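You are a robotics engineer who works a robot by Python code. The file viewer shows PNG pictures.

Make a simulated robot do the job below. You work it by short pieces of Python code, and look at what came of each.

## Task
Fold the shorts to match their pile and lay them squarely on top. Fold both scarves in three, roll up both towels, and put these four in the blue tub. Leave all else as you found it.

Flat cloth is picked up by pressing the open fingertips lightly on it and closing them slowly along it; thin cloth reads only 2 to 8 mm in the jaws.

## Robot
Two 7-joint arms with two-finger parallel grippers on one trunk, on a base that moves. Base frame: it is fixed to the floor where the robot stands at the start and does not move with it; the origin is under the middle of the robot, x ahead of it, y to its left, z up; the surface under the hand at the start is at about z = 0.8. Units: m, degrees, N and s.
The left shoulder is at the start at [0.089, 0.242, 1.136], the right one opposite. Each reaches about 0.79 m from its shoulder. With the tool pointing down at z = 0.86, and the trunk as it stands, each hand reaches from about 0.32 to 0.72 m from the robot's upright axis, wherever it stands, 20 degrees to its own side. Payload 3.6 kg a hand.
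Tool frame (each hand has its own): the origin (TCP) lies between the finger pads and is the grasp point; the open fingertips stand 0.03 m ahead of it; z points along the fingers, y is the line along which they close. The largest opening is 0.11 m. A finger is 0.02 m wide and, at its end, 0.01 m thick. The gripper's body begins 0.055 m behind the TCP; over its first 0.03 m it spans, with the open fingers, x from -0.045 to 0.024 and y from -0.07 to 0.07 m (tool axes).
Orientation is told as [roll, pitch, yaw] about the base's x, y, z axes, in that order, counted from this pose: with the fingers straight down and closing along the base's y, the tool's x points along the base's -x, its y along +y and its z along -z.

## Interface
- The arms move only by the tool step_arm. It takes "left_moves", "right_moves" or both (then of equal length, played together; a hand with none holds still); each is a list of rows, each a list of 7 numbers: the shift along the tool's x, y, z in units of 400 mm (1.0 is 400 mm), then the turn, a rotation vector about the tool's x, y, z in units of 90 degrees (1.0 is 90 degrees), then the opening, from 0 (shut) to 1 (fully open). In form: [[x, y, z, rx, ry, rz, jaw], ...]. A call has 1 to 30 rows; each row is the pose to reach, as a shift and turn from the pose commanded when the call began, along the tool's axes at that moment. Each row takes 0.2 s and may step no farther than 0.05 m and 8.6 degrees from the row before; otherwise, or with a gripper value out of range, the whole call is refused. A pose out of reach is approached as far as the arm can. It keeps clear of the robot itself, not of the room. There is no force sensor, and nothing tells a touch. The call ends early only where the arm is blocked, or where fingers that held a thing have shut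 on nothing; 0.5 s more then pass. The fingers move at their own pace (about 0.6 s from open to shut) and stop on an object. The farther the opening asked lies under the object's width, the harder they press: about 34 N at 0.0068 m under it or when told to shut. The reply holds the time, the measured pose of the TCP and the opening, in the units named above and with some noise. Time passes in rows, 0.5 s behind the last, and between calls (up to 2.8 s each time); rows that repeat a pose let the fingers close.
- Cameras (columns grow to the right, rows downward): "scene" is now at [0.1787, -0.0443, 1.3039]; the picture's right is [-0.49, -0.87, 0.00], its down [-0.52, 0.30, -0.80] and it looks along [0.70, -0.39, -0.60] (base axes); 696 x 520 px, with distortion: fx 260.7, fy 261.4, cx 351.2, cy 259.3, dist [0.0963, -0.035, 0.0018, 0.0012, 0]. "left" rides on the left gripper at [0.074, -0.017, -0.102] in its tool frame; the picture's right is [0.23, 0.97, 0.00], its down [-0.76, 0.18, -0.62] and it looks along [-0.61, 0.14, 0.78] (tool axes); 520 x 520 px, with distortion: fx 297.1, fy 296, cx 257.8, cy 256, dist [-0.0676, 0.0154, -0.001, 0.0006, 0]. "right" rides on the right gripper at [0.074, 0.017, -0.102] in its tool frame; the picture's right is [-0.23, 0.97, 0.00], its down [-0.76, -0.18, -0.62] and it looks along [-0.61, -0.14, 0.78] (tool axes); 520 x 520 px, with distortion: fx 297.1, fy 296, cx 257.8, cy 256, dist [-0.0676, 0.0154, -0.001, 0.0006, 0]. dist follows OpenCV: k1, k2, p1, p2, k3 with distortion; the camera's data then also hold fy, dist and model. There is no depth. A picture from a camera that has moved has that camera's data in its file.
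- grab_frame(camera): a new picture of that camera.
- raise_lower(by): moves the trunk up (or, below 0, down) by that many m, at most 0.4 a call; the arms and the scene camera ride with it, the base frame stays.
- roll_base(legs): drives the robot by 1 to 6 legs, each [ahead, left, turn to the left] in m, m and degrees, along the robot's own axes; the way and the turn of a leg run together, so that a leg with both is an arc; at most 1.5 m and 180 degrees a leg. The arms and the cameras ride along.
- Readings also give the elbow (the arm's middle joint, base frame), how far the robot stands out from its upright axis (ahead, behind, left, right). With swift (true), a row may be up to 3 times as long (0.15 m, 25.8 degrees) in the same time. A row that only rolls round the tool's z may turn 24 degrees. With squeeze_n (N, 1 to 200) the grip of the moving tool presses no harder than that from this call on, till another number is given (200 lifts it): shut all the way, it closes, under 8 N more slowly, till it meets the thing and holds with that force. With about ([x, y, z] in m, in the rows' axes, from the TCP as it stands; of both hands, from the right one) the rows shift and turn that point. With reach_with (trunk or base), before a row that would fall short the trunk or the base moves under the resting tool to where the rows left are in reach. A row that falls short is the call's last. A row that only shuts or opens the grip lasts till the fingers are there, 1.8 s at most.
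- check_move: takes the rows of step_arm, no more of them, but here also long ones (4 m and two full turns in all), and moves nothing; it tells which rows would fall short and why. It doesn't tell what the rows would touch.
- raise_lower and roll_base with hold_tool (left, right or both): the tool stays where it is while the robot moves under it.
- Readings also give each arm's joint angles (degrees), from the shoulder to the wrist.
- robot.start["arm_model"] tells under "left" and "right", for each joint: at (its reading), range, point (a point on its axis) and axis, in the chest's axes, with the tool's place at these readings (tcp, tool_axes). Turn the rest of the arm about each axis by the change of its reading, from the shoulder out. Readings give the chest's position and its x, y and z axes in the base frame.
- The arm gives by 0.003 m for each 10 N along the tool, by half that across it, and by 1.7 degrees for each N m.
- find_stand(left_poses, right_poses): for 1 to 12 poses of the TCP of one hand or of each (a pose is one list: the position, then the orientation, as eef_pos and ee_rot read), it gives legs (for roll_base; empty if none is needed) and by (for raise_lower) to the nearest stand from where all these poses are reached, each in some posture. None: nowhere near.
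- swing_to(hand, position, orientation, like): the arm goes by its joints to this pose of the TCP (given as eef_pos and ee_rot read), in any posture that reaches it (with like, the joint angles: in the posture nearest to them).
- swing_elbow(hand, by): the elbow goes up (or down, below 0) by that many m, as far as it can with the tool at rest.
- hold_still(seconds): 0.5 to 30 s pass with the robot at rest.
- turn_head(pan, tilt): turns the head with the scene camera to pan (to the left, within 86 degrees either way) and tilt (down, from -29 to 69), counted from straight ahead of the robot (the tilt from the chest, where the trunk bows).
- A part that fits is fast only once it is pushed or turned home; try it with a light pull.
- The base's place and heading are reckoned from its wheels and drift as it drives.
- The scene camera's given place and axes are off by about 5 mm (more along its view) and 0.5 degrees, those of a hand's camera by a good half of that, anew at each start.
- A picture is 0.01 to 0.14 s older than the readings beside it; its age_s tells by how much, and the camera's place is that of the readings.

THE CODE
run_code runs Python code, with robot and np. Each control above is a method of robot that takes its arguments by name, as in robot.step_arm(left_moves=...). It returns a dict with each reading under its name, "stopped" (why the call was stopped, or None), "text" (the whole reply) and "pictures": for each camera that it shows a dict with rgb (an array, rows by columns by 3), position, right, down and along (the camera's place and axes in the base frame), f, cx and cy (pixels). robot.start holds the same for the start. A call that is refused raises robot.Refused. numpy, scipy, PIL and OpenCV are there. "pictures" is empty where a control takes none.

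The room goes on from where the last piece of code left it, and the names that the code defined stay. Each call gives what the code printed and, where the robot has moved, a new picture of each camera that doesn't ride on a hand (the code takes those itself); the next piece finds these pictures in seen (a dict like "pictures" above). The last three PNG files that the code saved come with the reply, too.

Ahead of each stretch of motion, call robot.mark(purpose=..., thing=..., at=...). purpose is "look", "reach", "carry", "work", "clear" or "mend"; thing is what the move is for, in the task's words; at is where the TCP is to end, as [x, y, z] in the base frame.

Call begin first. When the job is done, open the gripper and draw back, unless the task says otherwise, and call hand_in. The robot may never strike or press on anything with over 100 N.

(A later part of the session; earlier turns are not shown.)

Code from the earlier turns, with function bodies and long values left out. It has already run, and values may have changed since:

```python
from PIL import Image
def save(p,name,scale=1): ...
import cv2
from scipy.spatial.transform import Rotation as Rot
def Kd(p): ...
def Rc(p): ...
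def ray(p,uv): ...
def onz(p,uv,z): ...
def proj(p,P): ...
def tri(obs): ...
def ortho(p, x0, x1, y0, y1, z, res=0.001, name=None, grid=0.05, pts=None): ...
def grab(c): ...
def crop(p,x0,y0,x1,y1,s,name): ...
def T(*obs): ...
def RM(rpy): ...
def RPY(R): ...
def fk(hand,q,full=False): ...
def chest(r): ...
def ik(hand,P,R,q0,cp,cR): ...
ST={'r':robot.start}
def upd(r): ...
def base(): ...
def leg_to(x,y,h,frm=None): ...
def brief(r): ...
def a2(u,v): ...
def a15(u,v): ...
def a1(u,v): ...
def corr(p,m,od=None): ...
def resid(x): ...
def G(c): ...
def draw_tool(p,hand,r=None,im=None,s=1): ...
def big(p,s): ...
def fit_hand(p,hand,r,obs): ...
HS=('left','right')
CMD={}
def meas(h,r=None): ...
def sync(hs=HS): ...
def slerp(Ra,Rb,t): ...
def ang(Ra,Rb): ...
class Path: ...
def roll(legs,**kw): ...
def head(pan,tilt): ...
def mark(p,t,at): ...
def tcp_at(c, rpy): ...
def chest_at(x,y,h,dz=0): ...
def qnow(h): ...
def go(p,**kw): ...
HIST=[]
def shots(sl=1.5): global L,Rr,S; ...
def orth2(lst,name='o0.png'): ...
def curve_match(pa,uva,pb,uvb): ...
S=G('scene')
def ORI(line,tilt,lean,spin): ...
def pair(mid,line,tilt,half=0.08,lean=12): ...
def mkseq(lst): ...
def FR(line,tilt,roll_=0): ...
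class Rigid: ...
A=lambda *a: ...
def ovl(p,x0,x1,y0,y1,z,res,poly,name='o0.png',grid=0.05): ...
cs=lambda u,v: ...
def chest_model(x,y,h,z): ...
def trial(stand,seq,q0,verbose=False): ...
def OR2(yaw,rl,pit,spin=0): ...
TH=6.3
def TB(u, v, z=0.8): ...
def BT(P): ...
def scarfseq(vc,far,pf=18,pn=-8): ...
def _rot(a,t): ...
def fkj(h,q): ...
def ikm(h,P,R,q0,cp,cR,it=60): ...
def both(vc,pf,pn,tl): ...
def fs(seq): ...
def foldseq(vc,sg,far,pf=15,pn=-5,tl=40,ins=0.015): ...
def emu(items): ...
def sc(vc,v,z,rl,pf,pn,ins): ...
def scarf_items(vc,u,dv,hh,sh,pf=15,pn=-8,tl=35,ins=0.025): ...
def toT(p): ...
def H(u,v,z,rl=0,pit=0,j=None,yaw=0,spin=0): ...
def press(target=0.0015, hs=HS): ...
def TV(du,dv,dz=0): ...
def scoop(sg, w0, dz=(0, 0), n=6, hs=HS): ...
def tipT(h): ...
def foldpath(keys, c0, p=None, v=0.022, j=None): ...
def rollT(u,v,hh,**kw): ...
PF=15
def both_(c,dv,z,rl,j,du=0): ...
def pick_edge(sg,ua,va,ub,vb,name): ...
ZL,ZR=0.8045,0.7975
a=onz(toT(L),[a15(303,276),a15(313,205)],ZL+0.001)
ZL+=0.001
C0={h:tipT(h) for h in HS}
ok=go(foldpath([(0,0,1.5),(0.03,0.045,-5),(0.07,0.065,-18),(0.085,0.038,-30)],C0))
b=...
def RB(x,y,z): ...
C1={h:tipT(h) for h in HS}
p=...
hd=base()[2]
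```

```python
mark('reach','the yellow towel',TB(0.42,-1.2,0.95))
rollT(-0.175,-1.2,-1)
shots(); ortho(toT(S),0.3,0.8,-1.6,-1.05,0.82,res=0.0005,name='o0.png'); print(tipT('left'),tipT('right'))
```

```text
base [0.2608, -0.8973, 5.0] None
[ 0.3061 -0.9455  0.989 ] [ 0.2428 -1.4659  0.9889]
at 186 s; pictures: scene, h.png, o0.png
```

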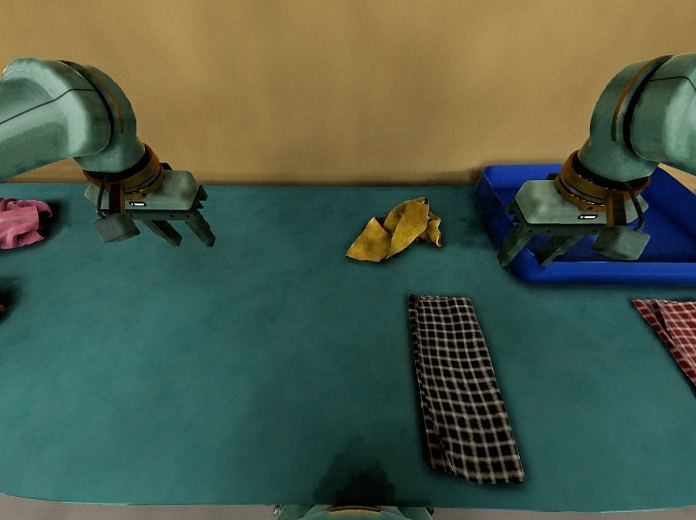

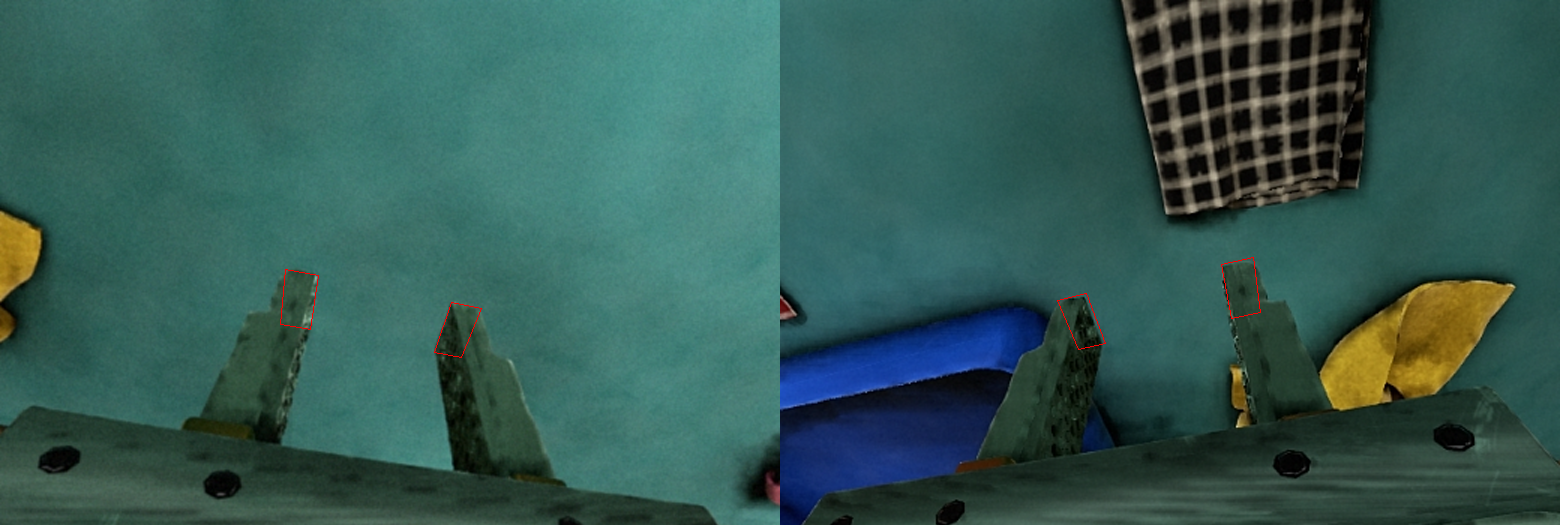

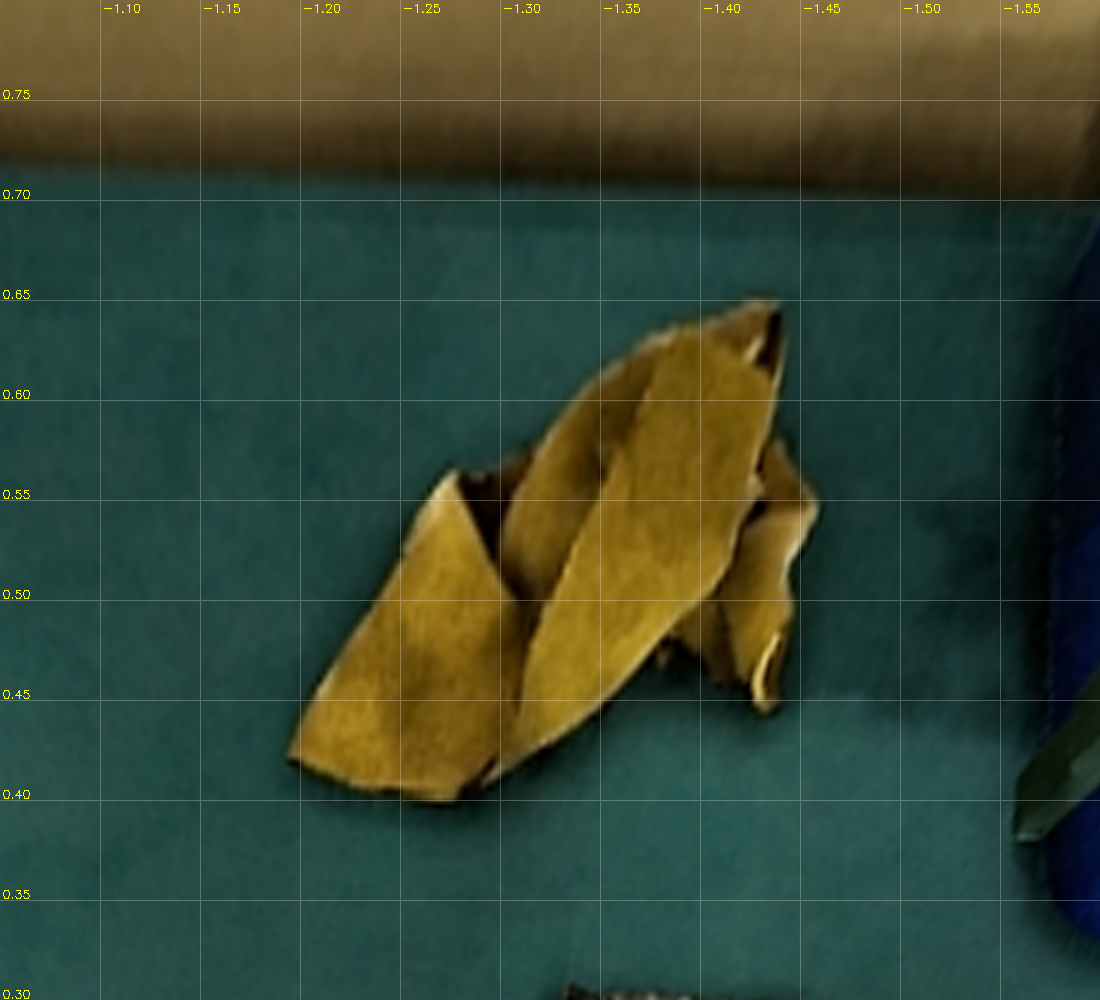

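```python
def montage(P,rad,cond,name,maxn=12,sz=380):
    ims=[]
    for i,tr in enumerate(HIST):
        for nm,p in zip('SLR',tr):
            uv=proj(p,P)[0]; d=np.linalg.norm(np.array(p['position'])-P); r_=int(p['f']*rad/d*1.1)
            hh,ww=p['rgb'].shape[:2]
            if not(10<uv[0]<ww-10 and 10<uv[1]<hh-10): continue
            pad=np.pad(p['rgb'],((300,300),(300,300),(0,0))); r_=min(r_,290); c=pad[int(uv[1])+300-r_:int(uv[1])+300+r_,int(uv[0])+300-r_:int(uv[0])+300+r_]
            n=cond(c.astype(float)).sum(); ims.append((n,i,nm,c,np.array(p['position'])))
    ims.sort(key=lambda a:-a[0]); sel=[]
    for a in ims:
        if all(np.linalg.norm(a[4]-b[4])>0.09 for b in sel): sel.append(a)
        if len(sel)==maxn: break
    t=[cv2.putText(cv2.resize(np.ascontiguousarray(a[3]).astype(np.uint8),(sz,sz),interpolation=cv2.INTER_CUBIC),'%d%s'%(a[1],a[2]),(5,20),0,0.7,(255,255,255),2) for a in sel]
    while len(t)%4: t.append(np.zeros_like(t[0]))
    Image.fromarray(np.vstack([np.hstack(t[i:i+4]) for i in range(0,len(t),4)])).save(name)
yel=lambda c:(c[...,0]>c[...,2]*3)&(c[...,1]>c[...,2]*2.3)&(c[...,0]>70)
montage(TB(0.52,-1.33,0.83),0.15,yel,'m.png')
```

```text
at 186 s; pictures: m.png
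```

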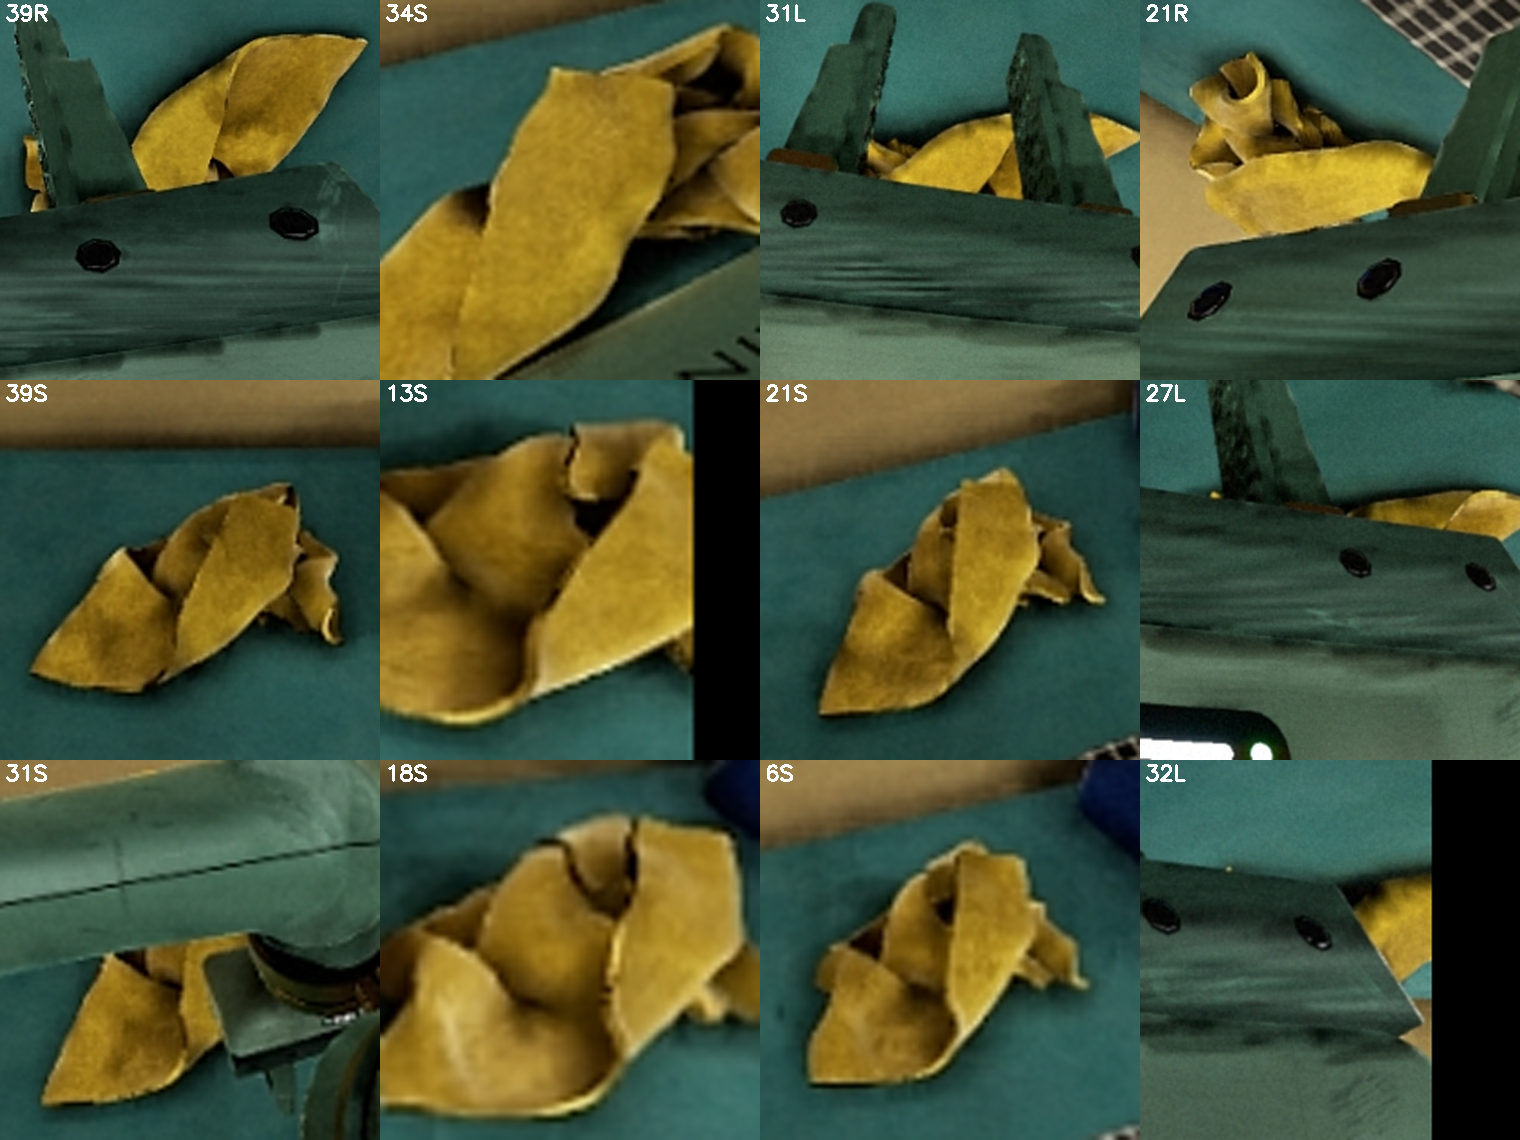

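```python
tl_=H(0.44,-1.205,0.87,0,15,0.4,0); tr_=H(0.535,-1.38,0.955,0,35,0.4,0)
mark('reach','two corners of the yellow towel',tr_[0])
go(Path().to(l=tl_,r=tr_,v=0.045)); shots()
```

```text
left [0.8719, -0.8353, 0.902] [0.3, -14.8, 6.4] w 0.0431 err mm [-0.6 -1.1  0.4] q [ 85.   3. -81.  61.  91. -99.  89.]
right [0.9747, -0.9996, 0.9856] [-0.1, -35.0, 6.2] w 0.0445 err mm [-0.5 -0.7  0.3] q [ 79.  22. -59.  72.  70. -93.  68.]
at 188 s; pictures: scene, h.png
```

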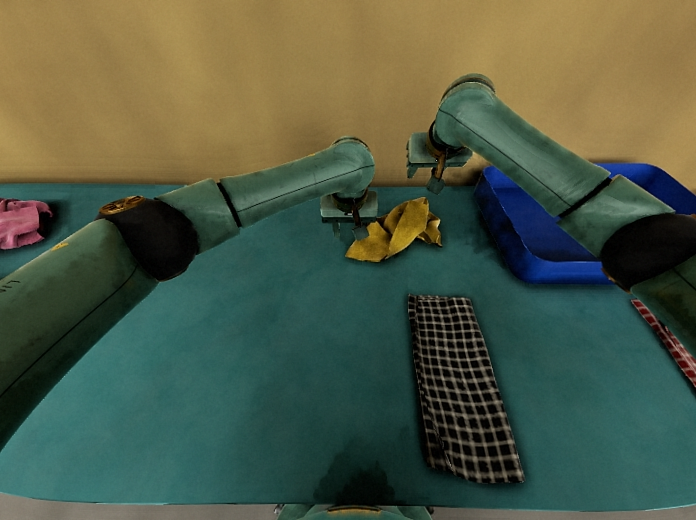

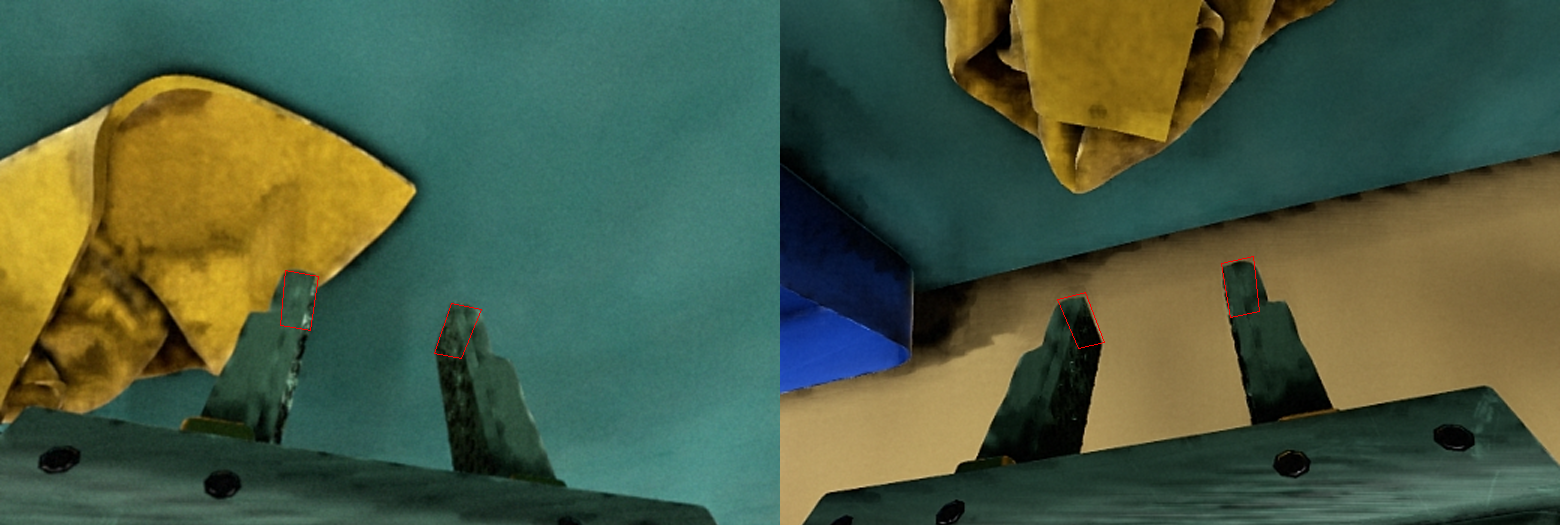

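```python
crop(S,335,185,455,275,9,'c0.png')
S34=HIST[34][0]; S38=HIST[38][0]
crop(S34,0,210,150,340,7,'c1.png')
TS,TL,TR=toT(S),toT(L),toT(Rr)
print(onz(TL,[a15(415,188),a15(330,278),a15(250,100)],0.808))
for z in (0.87,0.88,0.89,0.9):
    P=onz(TR,[a15(386,141),a15(275,120),a15(420,0)],z); print(z,P.round(3).tolist(),((proj(TS,P)+.5-[335,185])*9).round().tolist(),((proj(toT(S34),P)+.5-[0,210])*7).round().tolist())
```

```text
[[ 0.4373 -1.1975  0.808 ]
 [ 0.4923 -1.2254  0.808 ]
 [ 0.4186 -1.2629  0.808 ]]
0.87 [[0.565, -1.371, 0.87], [0.54, -1.412, 0.87], [0.511, -1.349, 0.87]] [[678.0, 150.0], [836.0, 201.0], [632.0, 271.0]] [[470.0, 205.0], [617.0, 215.0], [349.0, 345.0]]
0.88 [[0.556, -1.37, 0.88], [0.532, -1.409, 0.88], [0.505, -1.35, 0.88]] [[688.0, 143.0], [839.0, 191.0], [644.0, 258.0]] [[436.0, 203.0], [577.0, 213.0], [319.0, 336.0]]
0.89 [[0.546, -1.37, 0.89], [0.524, -1.406, 0.89], [0.499, -1.35, 0.89]] [[698.0, 136.0], [842.0, 181.0], [656.0, 245.0]] [[401.0, 201.0], [534.0, 211.0], [288.0, 328.0]]
0.9 [[0.536, -1.369, 0.9], [0.516, -1.403, 0.9], [0.492, -1.351, 0.9]] [[708.0, 128.0], [845.0, 171.0], [669.0, 231.0]] [[364.0, 199.0], [490.0, 208.0], [256.0, 319.0]]
at 188 s; pictures: c0.png, c1.png
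```

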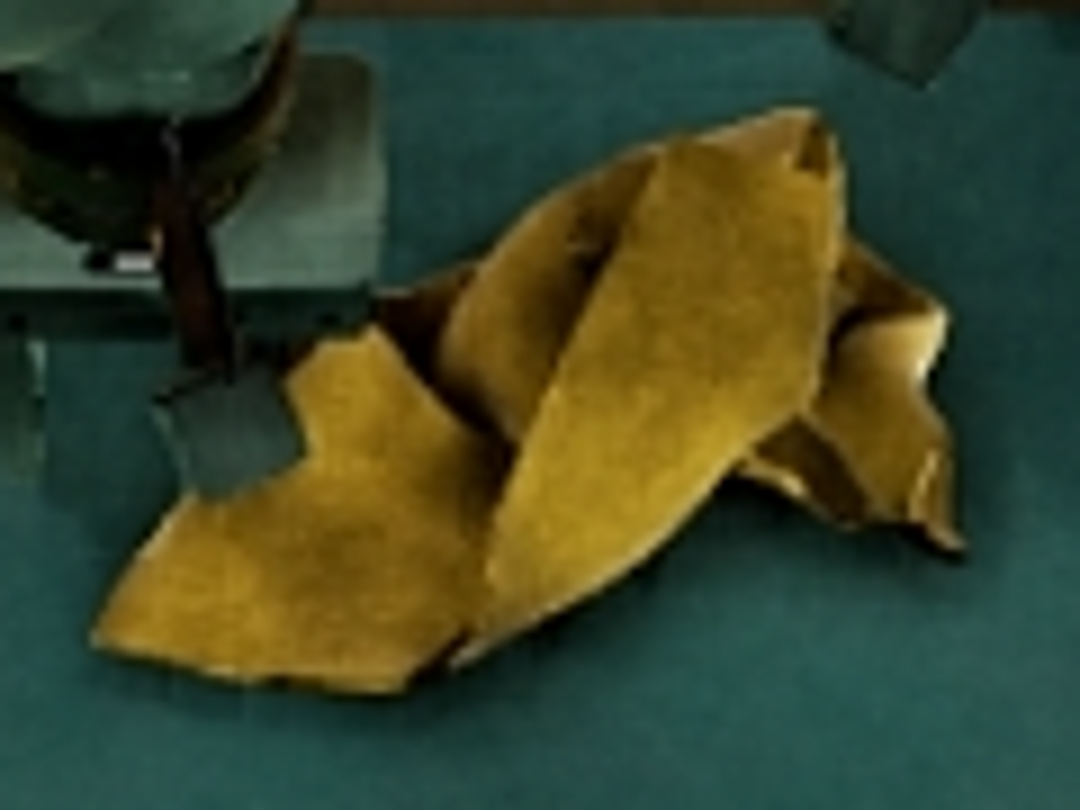

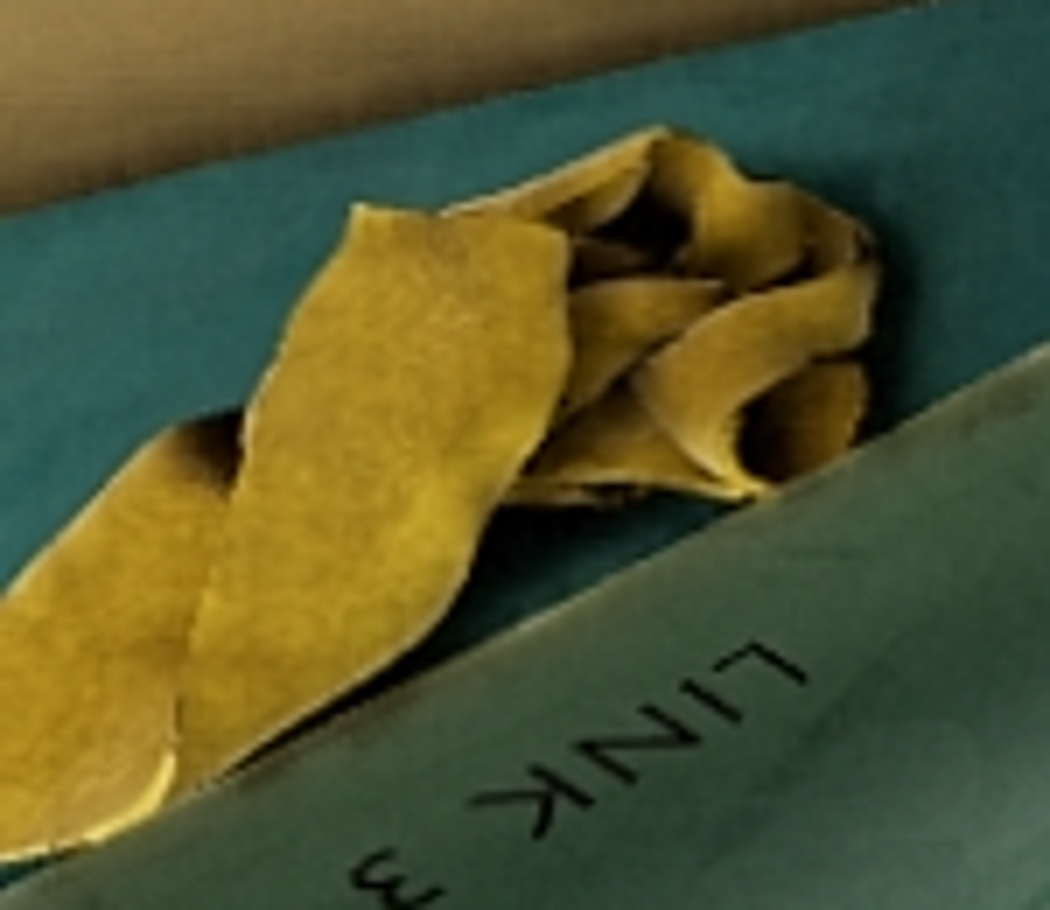

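```python
Rprev=Rr
tl_=H(0.437,-1.217,0.8035,-2,15,0.42,18); tr_=H(0.513,-1.372,0.912,0,27,0.46,0)
go(Path().to(l=(tl_[0]+[0,0,0.008],)+tl_[1:],r=tr_,v=0.025).to(l=tl_,n=2)); shots()
```

```text
left [0.8706, -0.846, 0.8379] [-2.1, -15.2, 24.7] w 0.046 err mm [ 0.4 -1.1  2.9] q [ 80.  -2. -84.  51.  83. -92. 103.]
right [0.9569, -0.9935, 0.9433] [0.1, -27.1, 6.0] w 0.0509 err mm [ 0.1 -0.6  0. ] q [ 77.  20. -60.  68.  74. -96.  68.]
at 189 s; pictures: scene, h.png
```

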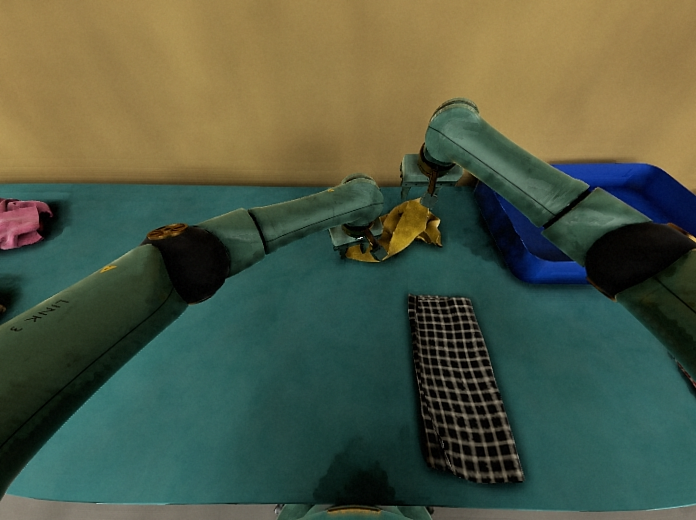

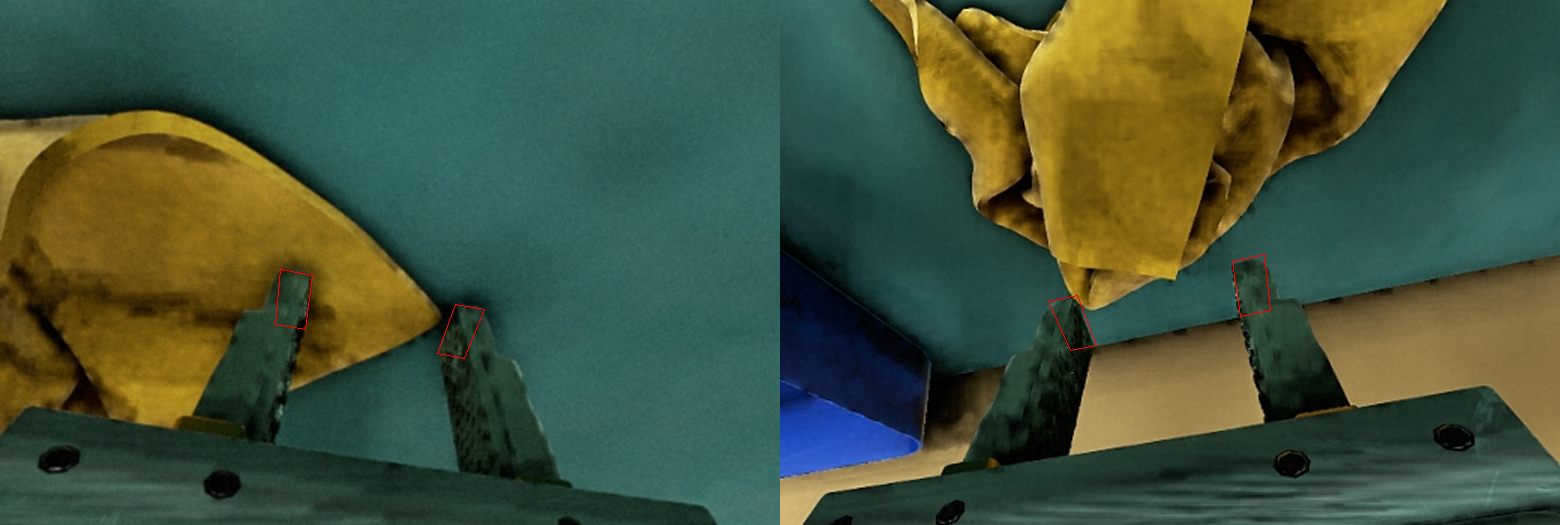

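```python
print(tri([(toT(Rprev),A(386,141)),(toT(Rr),A(395,279))]))
print(tri([(toT(Rprev),A(275,120)),(toT(Rr),A(280,260))]))
print(tri([(toT(Rprev),A(297,193)),(toT(Rr),A(312,309))]))
print(curve_match(toT(Rr),[A(420,195),A(445,100),A(470,0)],toT(S34),[(355/7-.5,209.5+205/7),(320/7-.5,209.5+270/7),(285/7-.5,209.5+330/7),(245/7-.5,209.5+415/7),(235/7-.5,209.5+490/7),(190/7-.5,209.5+640/7)]))
```

```text
(array([ 0.5532, -1.3698,  0.8826]), [array([0.3, 0. ]), array([-0.3, -0. ])])
(array([ 0.5329, -1.411 ,  0.8775]), [array([-2.9, -1. ]), array([2.8, 0.8])])
(array([ 0.6035, -1.4254,  0.851 ]), [array([1. , 0.1]), array([-1. , -0.1])])
[[ 0.5028 -1.3529  0.8921  0.1161]
 [ 0.4795 -1.3414  0.8842  0.1632]
 [ 0.4635 -1.3312  0.871   0.1076]]
at 189 s; pictures: none, as the robot has not moved
```

```python
tr_=H(0.526,-1.375,0.864,0,27,0.46,0)
mark('reach','two corners of the yellow towel',tr_[0])
go(Path().to(r=tr_,v=0.02)); shots()
```

```text
right [0.97, -0.9953, 0.8951] [0.1, -27.1, 6.1] w 0.0509 err mm [-0.  -0.8 -0.2] q [ 74.  17. -60.  60.  68. -87.  61.]
at 190 s; pictures: scene, h.png
```

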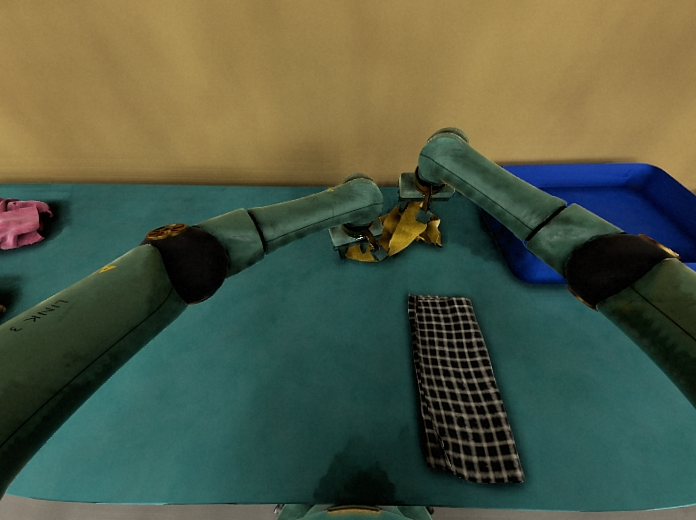

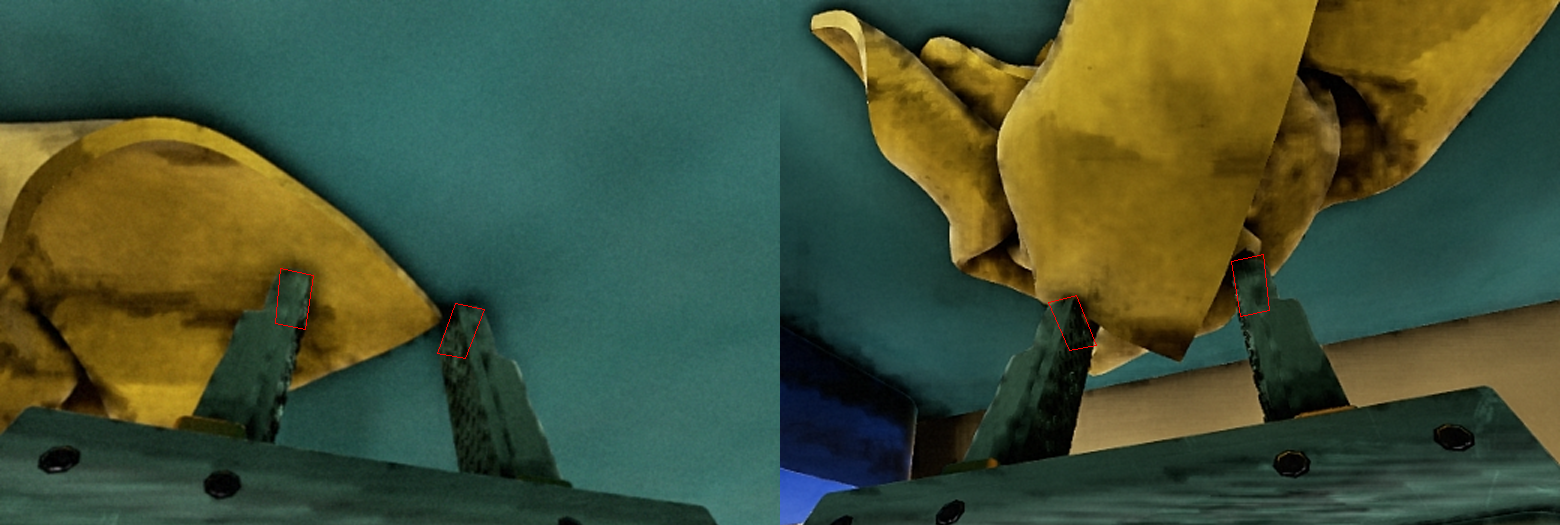

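```python
for z in (0.86,0.87,0.88): print(z,onz(toT(Rr),[a15(400,360),a15(440,275),a15(480,165)],z).round(4).tolist())
print(tipT('right'))
crop(S,375,185,455,255,12,'c0.png')
```

```text
0.86 [[0.5912, -1.3782, 0.86], [0.5364, -1.3544, 0.86], [0.4956, -1.34, 0.86]]
0.87 [[0.5722, -1.3759, 0.87], [0.5233, -1.3547, 0.87], [0.4869, -1.3418, 0.87]]
0.88 [[0.5533, -1.3737, 0.88], [0.5102, -1.355, 0.88], [0.4781, -1.3436, 0.88]]
[ 0.526 -1.375  0.864]
at 190 s; pictures: c0.png
```

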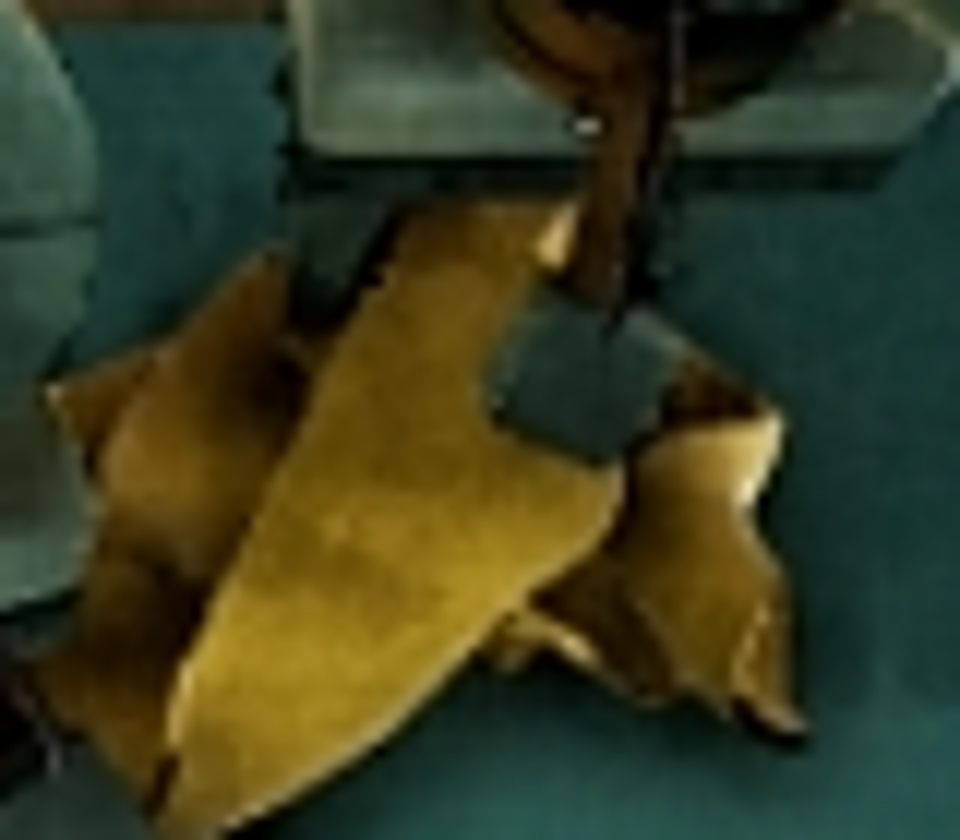

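```python
PL,RL,_=CMD['left']; PR,RR,_=CMD['right']
dl=-RL[:,1]*0.015; dl[2]=0.001
Path().to(l=(PL+dl,None,0.05),r=(PR+TV(0.004,-0.006,-0.004),None,0.05),n=6).to(l=(PL+dl*1.05,None,0),r=(PR+TV(0.004,-0.007,-0.003),None,0),n=1).run()
shots()
```

```text
left [0.877, -0.8598, 0.8382] [-2.2, -15.1, 25.0] w 0.0042 err mm [ 0.3 -0.5  2.1] q [ 80.  -7. -83.  44.  83. -90. 100.]
right [0.9746, -1.002, 0.8923] [0.1, -27.0, 6.1] w 0.0067 err mm [-0.2 -1.   0. ] q [ 74.  17. -60.  58.  68. -86.  59.]
at 192 s; pictures: scene, h.png
```

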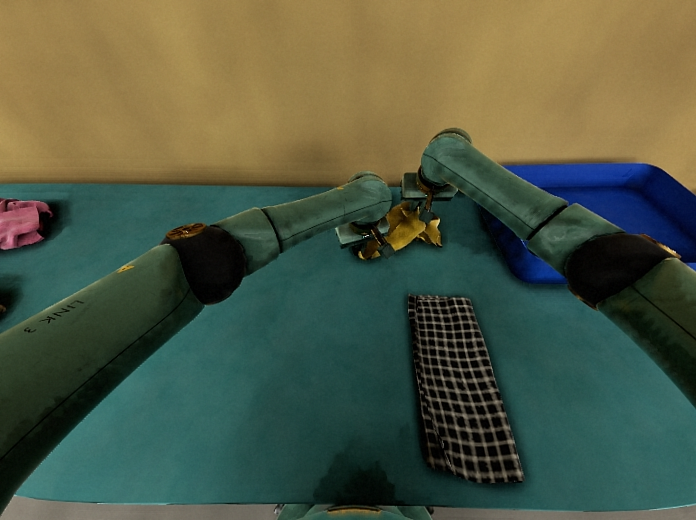

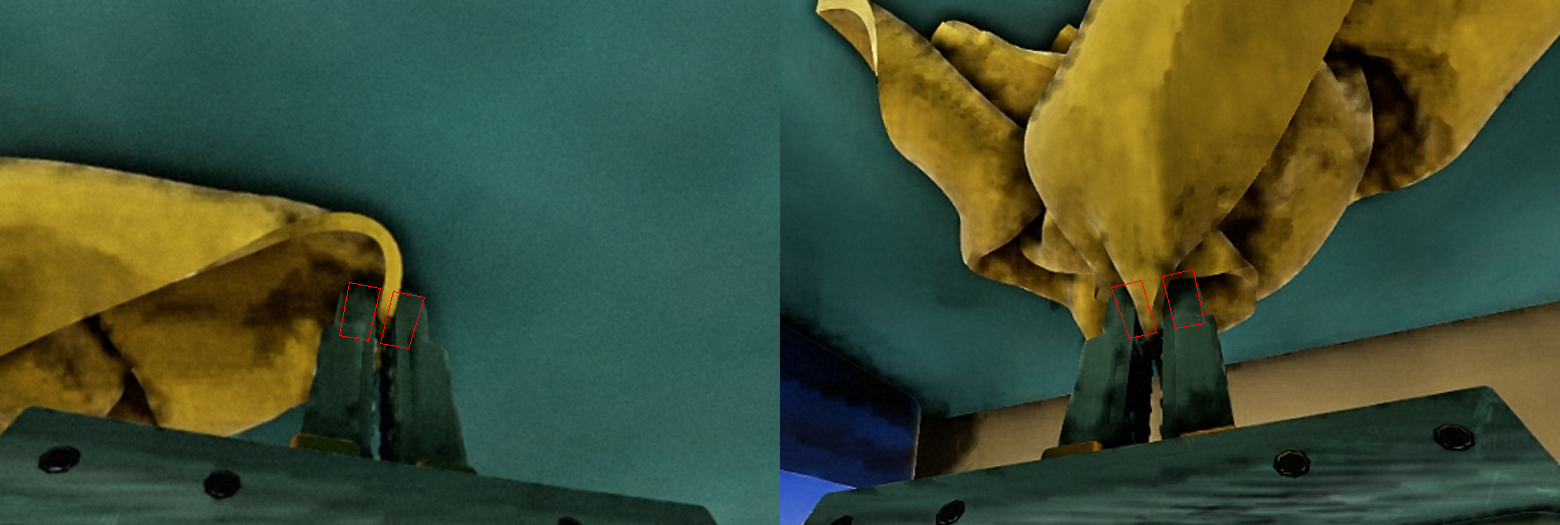

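```python
tl_=H(0.38,-1.08,1.30,0,35,0,0); tr_=H(0.38,-1.29,1.30,0,35,0,0)
mark('work','the yellow towel: spread it',tr_[0])
go(Path().to(l=tl_,r=tr_,lvia=[TB(0.47,-1.17,1.08)],rvia=[TB(0.50,-1.36,1.10)],v=0.04)); shots()
```

```text
left [0.7875, -0.7187, 1.3308] [-0.3, -35.0, 6.5] w 0.0041 err mm [-0.8 -0.9  0.5] q [ 130.   24.  -71.   83.  134. -135.  108.]
right [0.8112, -0.926, 1.3311] [0.2, -34.9, 6.3] w 0.0072 err mm [-0.1  0.5  0.8] q [ 126.   15.  -65.   77.  131. -140.  111.]
at 195 s; pictures: scene, h.png
```

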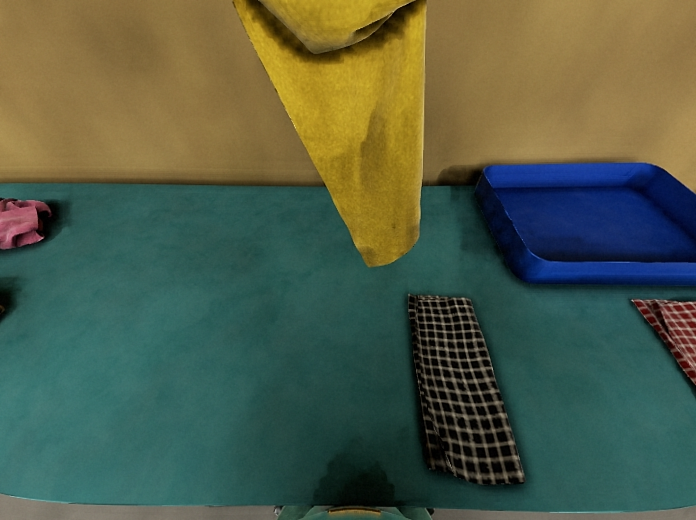

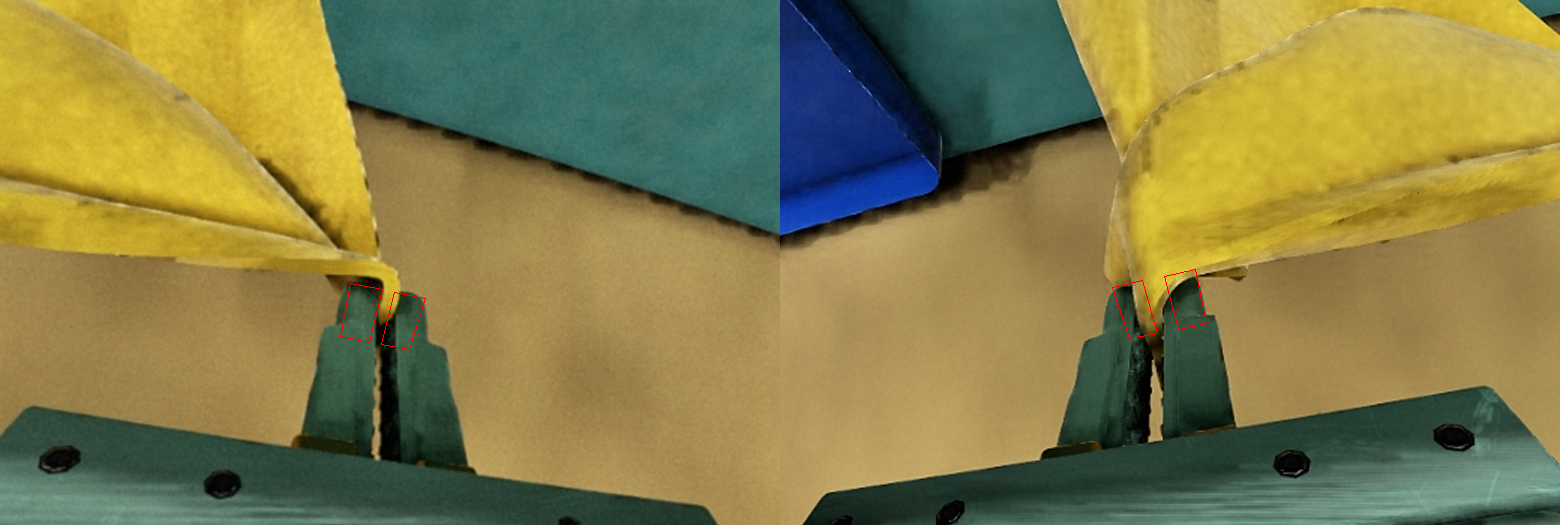

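```python
head(0,25); shots(); crop(S,190,80,490,400,3,'c0.png')
Image.fromarray(np.hstack([big(L,1.4),big(Rr,1.4)])).save('h.png')
```

```text
at 199 s; pictures: scene, c0.png, h.png
```

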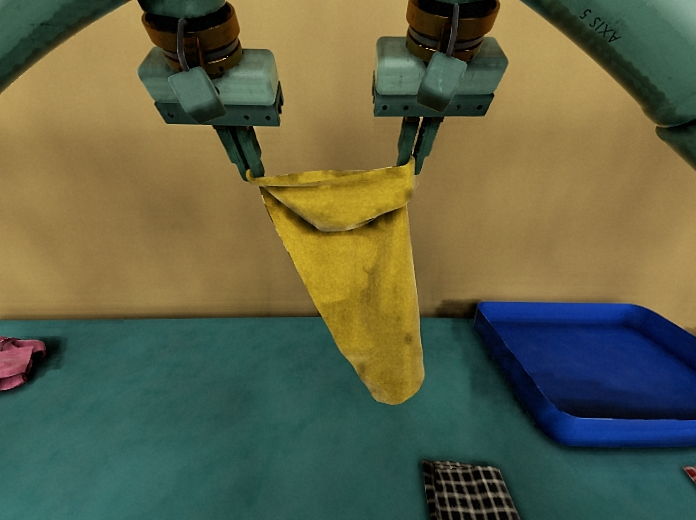

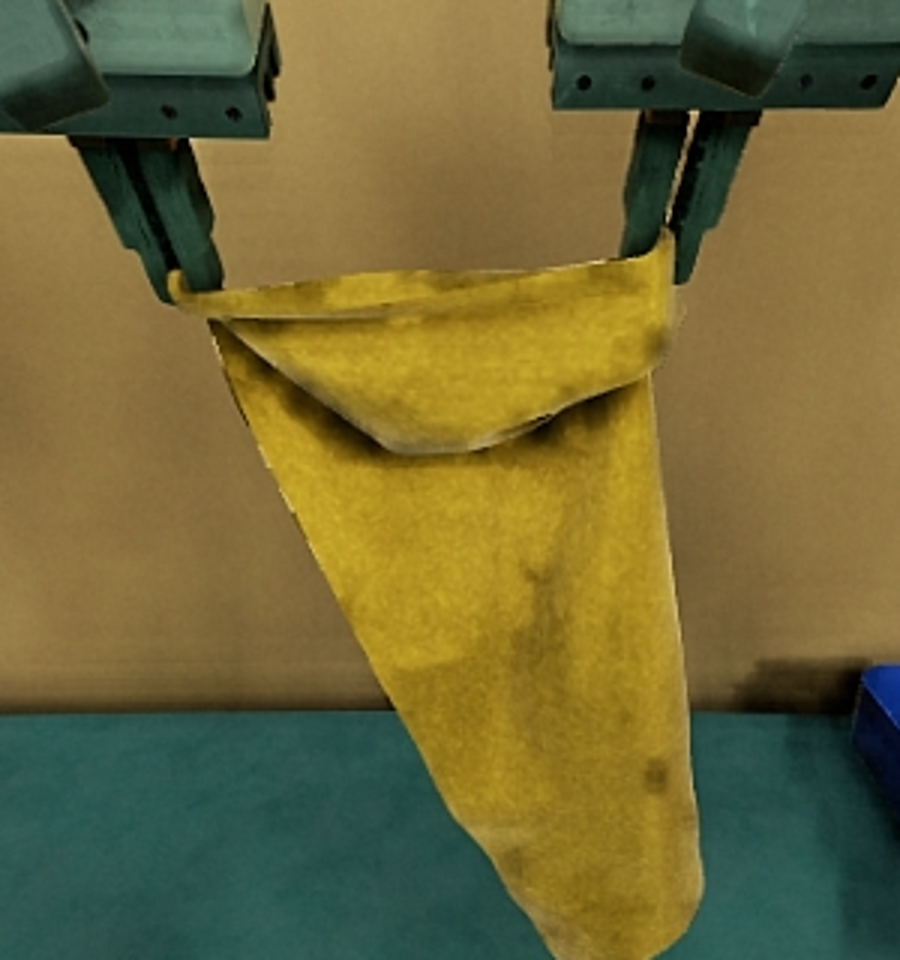

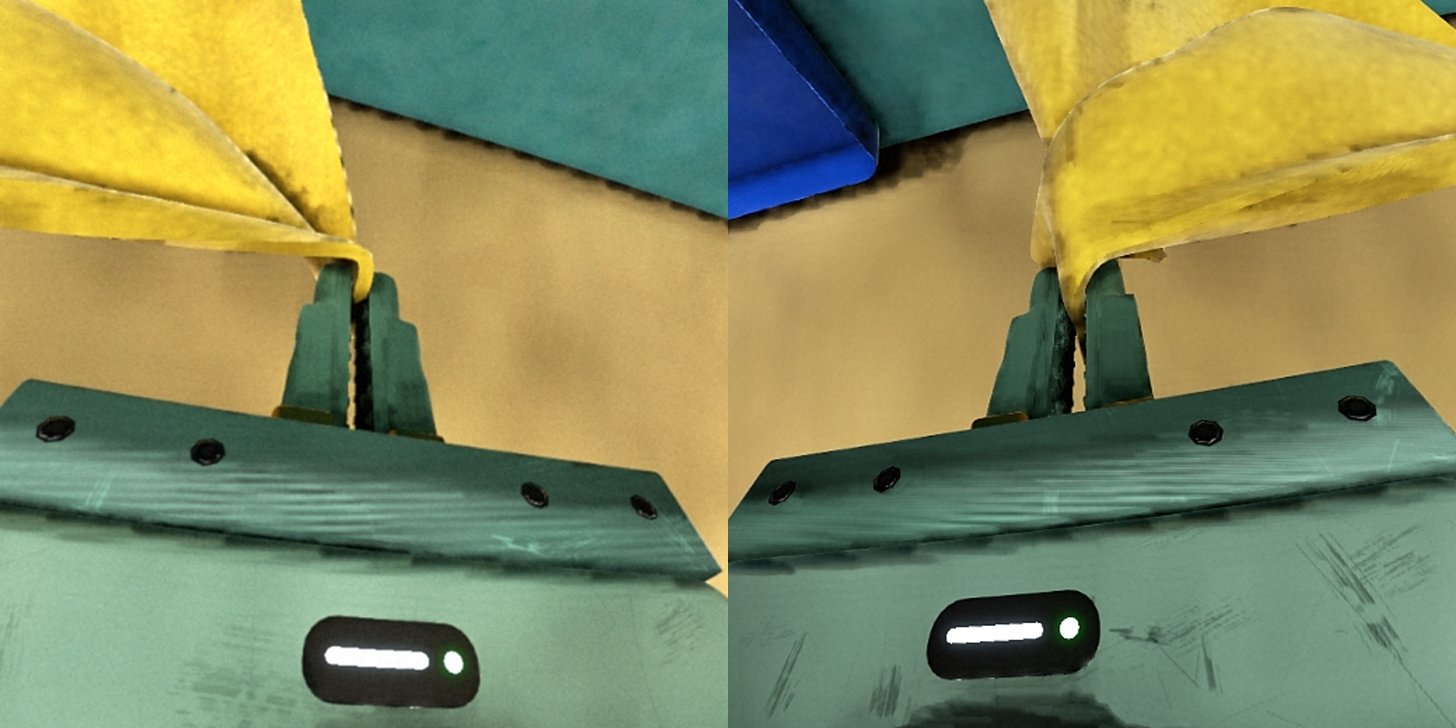

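```python
mark('carry','the yellow towel',TB(0.36,-0.92,1.33))
rollT(-0.19,-0.93,-1)
YW=-1
def TW(h,t,phi,yaw=None):
    s=1 if h=='left' else -1
    R=OR2(TH+(YW if yaw is None else yaw),-s*(90-t),0)
    return R@Rot.from_euler('z',-s*phi,degrees=True).as_matrix()
def tw(h,u,v,z,t,phi,j=None):
    R=TW(h,t,phi); return (TB(u,v,z)-R@np.array([0,0,0.03]),R,j)
def tipC(h,measured=False):
    P,R=meas(h) if measured else CMD[h][:2]; c=P+R@np.array([0,0,0.03]); return np.r_[BT(c),c[2]]
print(tipC('left'),tipC('right')); print(TW('left',30,90)[:,0],TW('right',30,90)[:,0])
VC=(tipC('left')[1]+tipC('right')[1])/2
cp,cR=chest(ST['r'])
for u,z,t in [(0.3,1.3,35),(0.3,1.3,15),(0.3,1.15,15),(0.3,0.86,28),(0.15,0.86,28)]:
  for h,s in (('left',1),('right',-1)):
    P,R,_=tw(h,u,VC+s*0.105,z,t,0); q,e,m=ikm(h,P,R,qnow(h),cp,cR); print(u,z,t,h,np.round(q),round(e,4))
```

```text
base [0.2138, -0.6284, 5.2] None
[ 0.3708 -0.8065  1.3061] [ 0.3728 -1.0151  1.3058]
[ 0.0462 -0.4979  0.866 ] [-0.0462  0.4979  0.866 ]
0.3 1.3 35 left [  98.   32.  -29.   83.  159. -127.  112.] 0.0
0.3 1.3 35 right [  97.   24.  -28.   83.  151. -125.  114.] 0.0002
0.3 1.3 15 left [  80.   27.  -10.   91.  150. -116.  107.] 0.0002
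0.3 1.3 15 right [  81.   22.  -14.   93.  142. -109.  105.] 0.0001
0.3 1.15 15 left [  56.   35.  -13.  102.  145. -102.   83.] 0.0001
0.3 1.15 15 right [ 59.  31. -19. 104. 137. -94.  83.] 0.0
0.3 0.86 28 left [ 41.  44. -41.  91. 132. -77.  37.] 0.0
0.3 0.86 28 right [ 36.  30. -30.  92. 120. -86.  48.] 0.0
0.15 0.86 28 left [ 25.  66. -47. 123. 126. -49.  29.] 0.0001
0.15 0.86 28 right [ 13.  48. -30. 124. 111. -66.  49.] 0.0001
at 202 s; pictures: scene
```

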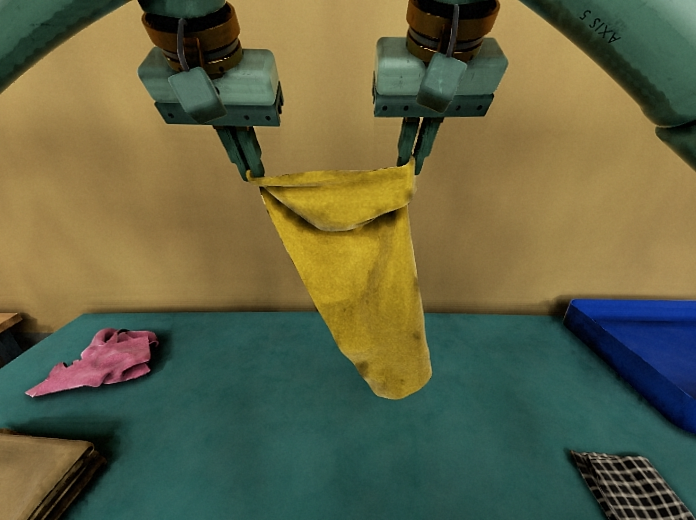

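```python
def tipPath(p,tl,tr,n=None,v=0.03,w=7):
    # interpolate fingertip points rather than the TCPs
    tg={'left':tl,'right':tr}; e=np.array([0,0,0.03]); a={h:p.last(h) for h in HS}
    tp=lambda x:x[0]+x[1]@e
    if n is None: n=max(1,*[int(np.ceil(max(np.linalg.norm(tp(tg[h])-tp(a[h]))/v,ang(a[h][1],tg[h][1])/w))) for h in HS if tg[h] is not None])
    for i in range(1,n+1):
        t=i/n; d={}
        for h in HS:
            if tg[h] is None: continue
            R=slerp(a[h][1],tg[h][1],t); j=tg[h][2] if len(tg[h])>2 else None
            d[h[0]]=((1-t)*tp(a[h])+t*tp(tg[h])-R@e,R,None if j is None else a[h][2]+(j-a[h][2])*t)
        p.to(**d,n=1)
    return p
def twp(u,z,t,phi,half,j=None): return tw('left',u+half*0.0175,VC+half,z,t,phi,j),tw('right',u-half*0.0175,VC-half,z,t,phi,j)
mark('work','the yellow towel: spread it',TB(0.33,VC-0.13,1.32))
go(tipPath(Path(),*twp(0.33,1.30,38,48,0.102))); shots(); crop(S,190,100,490,440,3,'c0.png')
```

```text
left [0.7165, -0.4303, 1.3182] [-40.6, 35.7, 39.8] w 0.0041 err mm [-0.9 -1.3 -0.3] q [ 113.   37.  -56.   73.  164. -114.  140.]
right [0.7403, -0.6792, 1.3192] [40.1, 35.8, -29.4] w 0.0046 err mm [-0.3  0.   0.7] q [ 114.   32.  -59.   73.  159. -108.  140.]
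at 205 s; pictures: scene, h.png, c0.png
```

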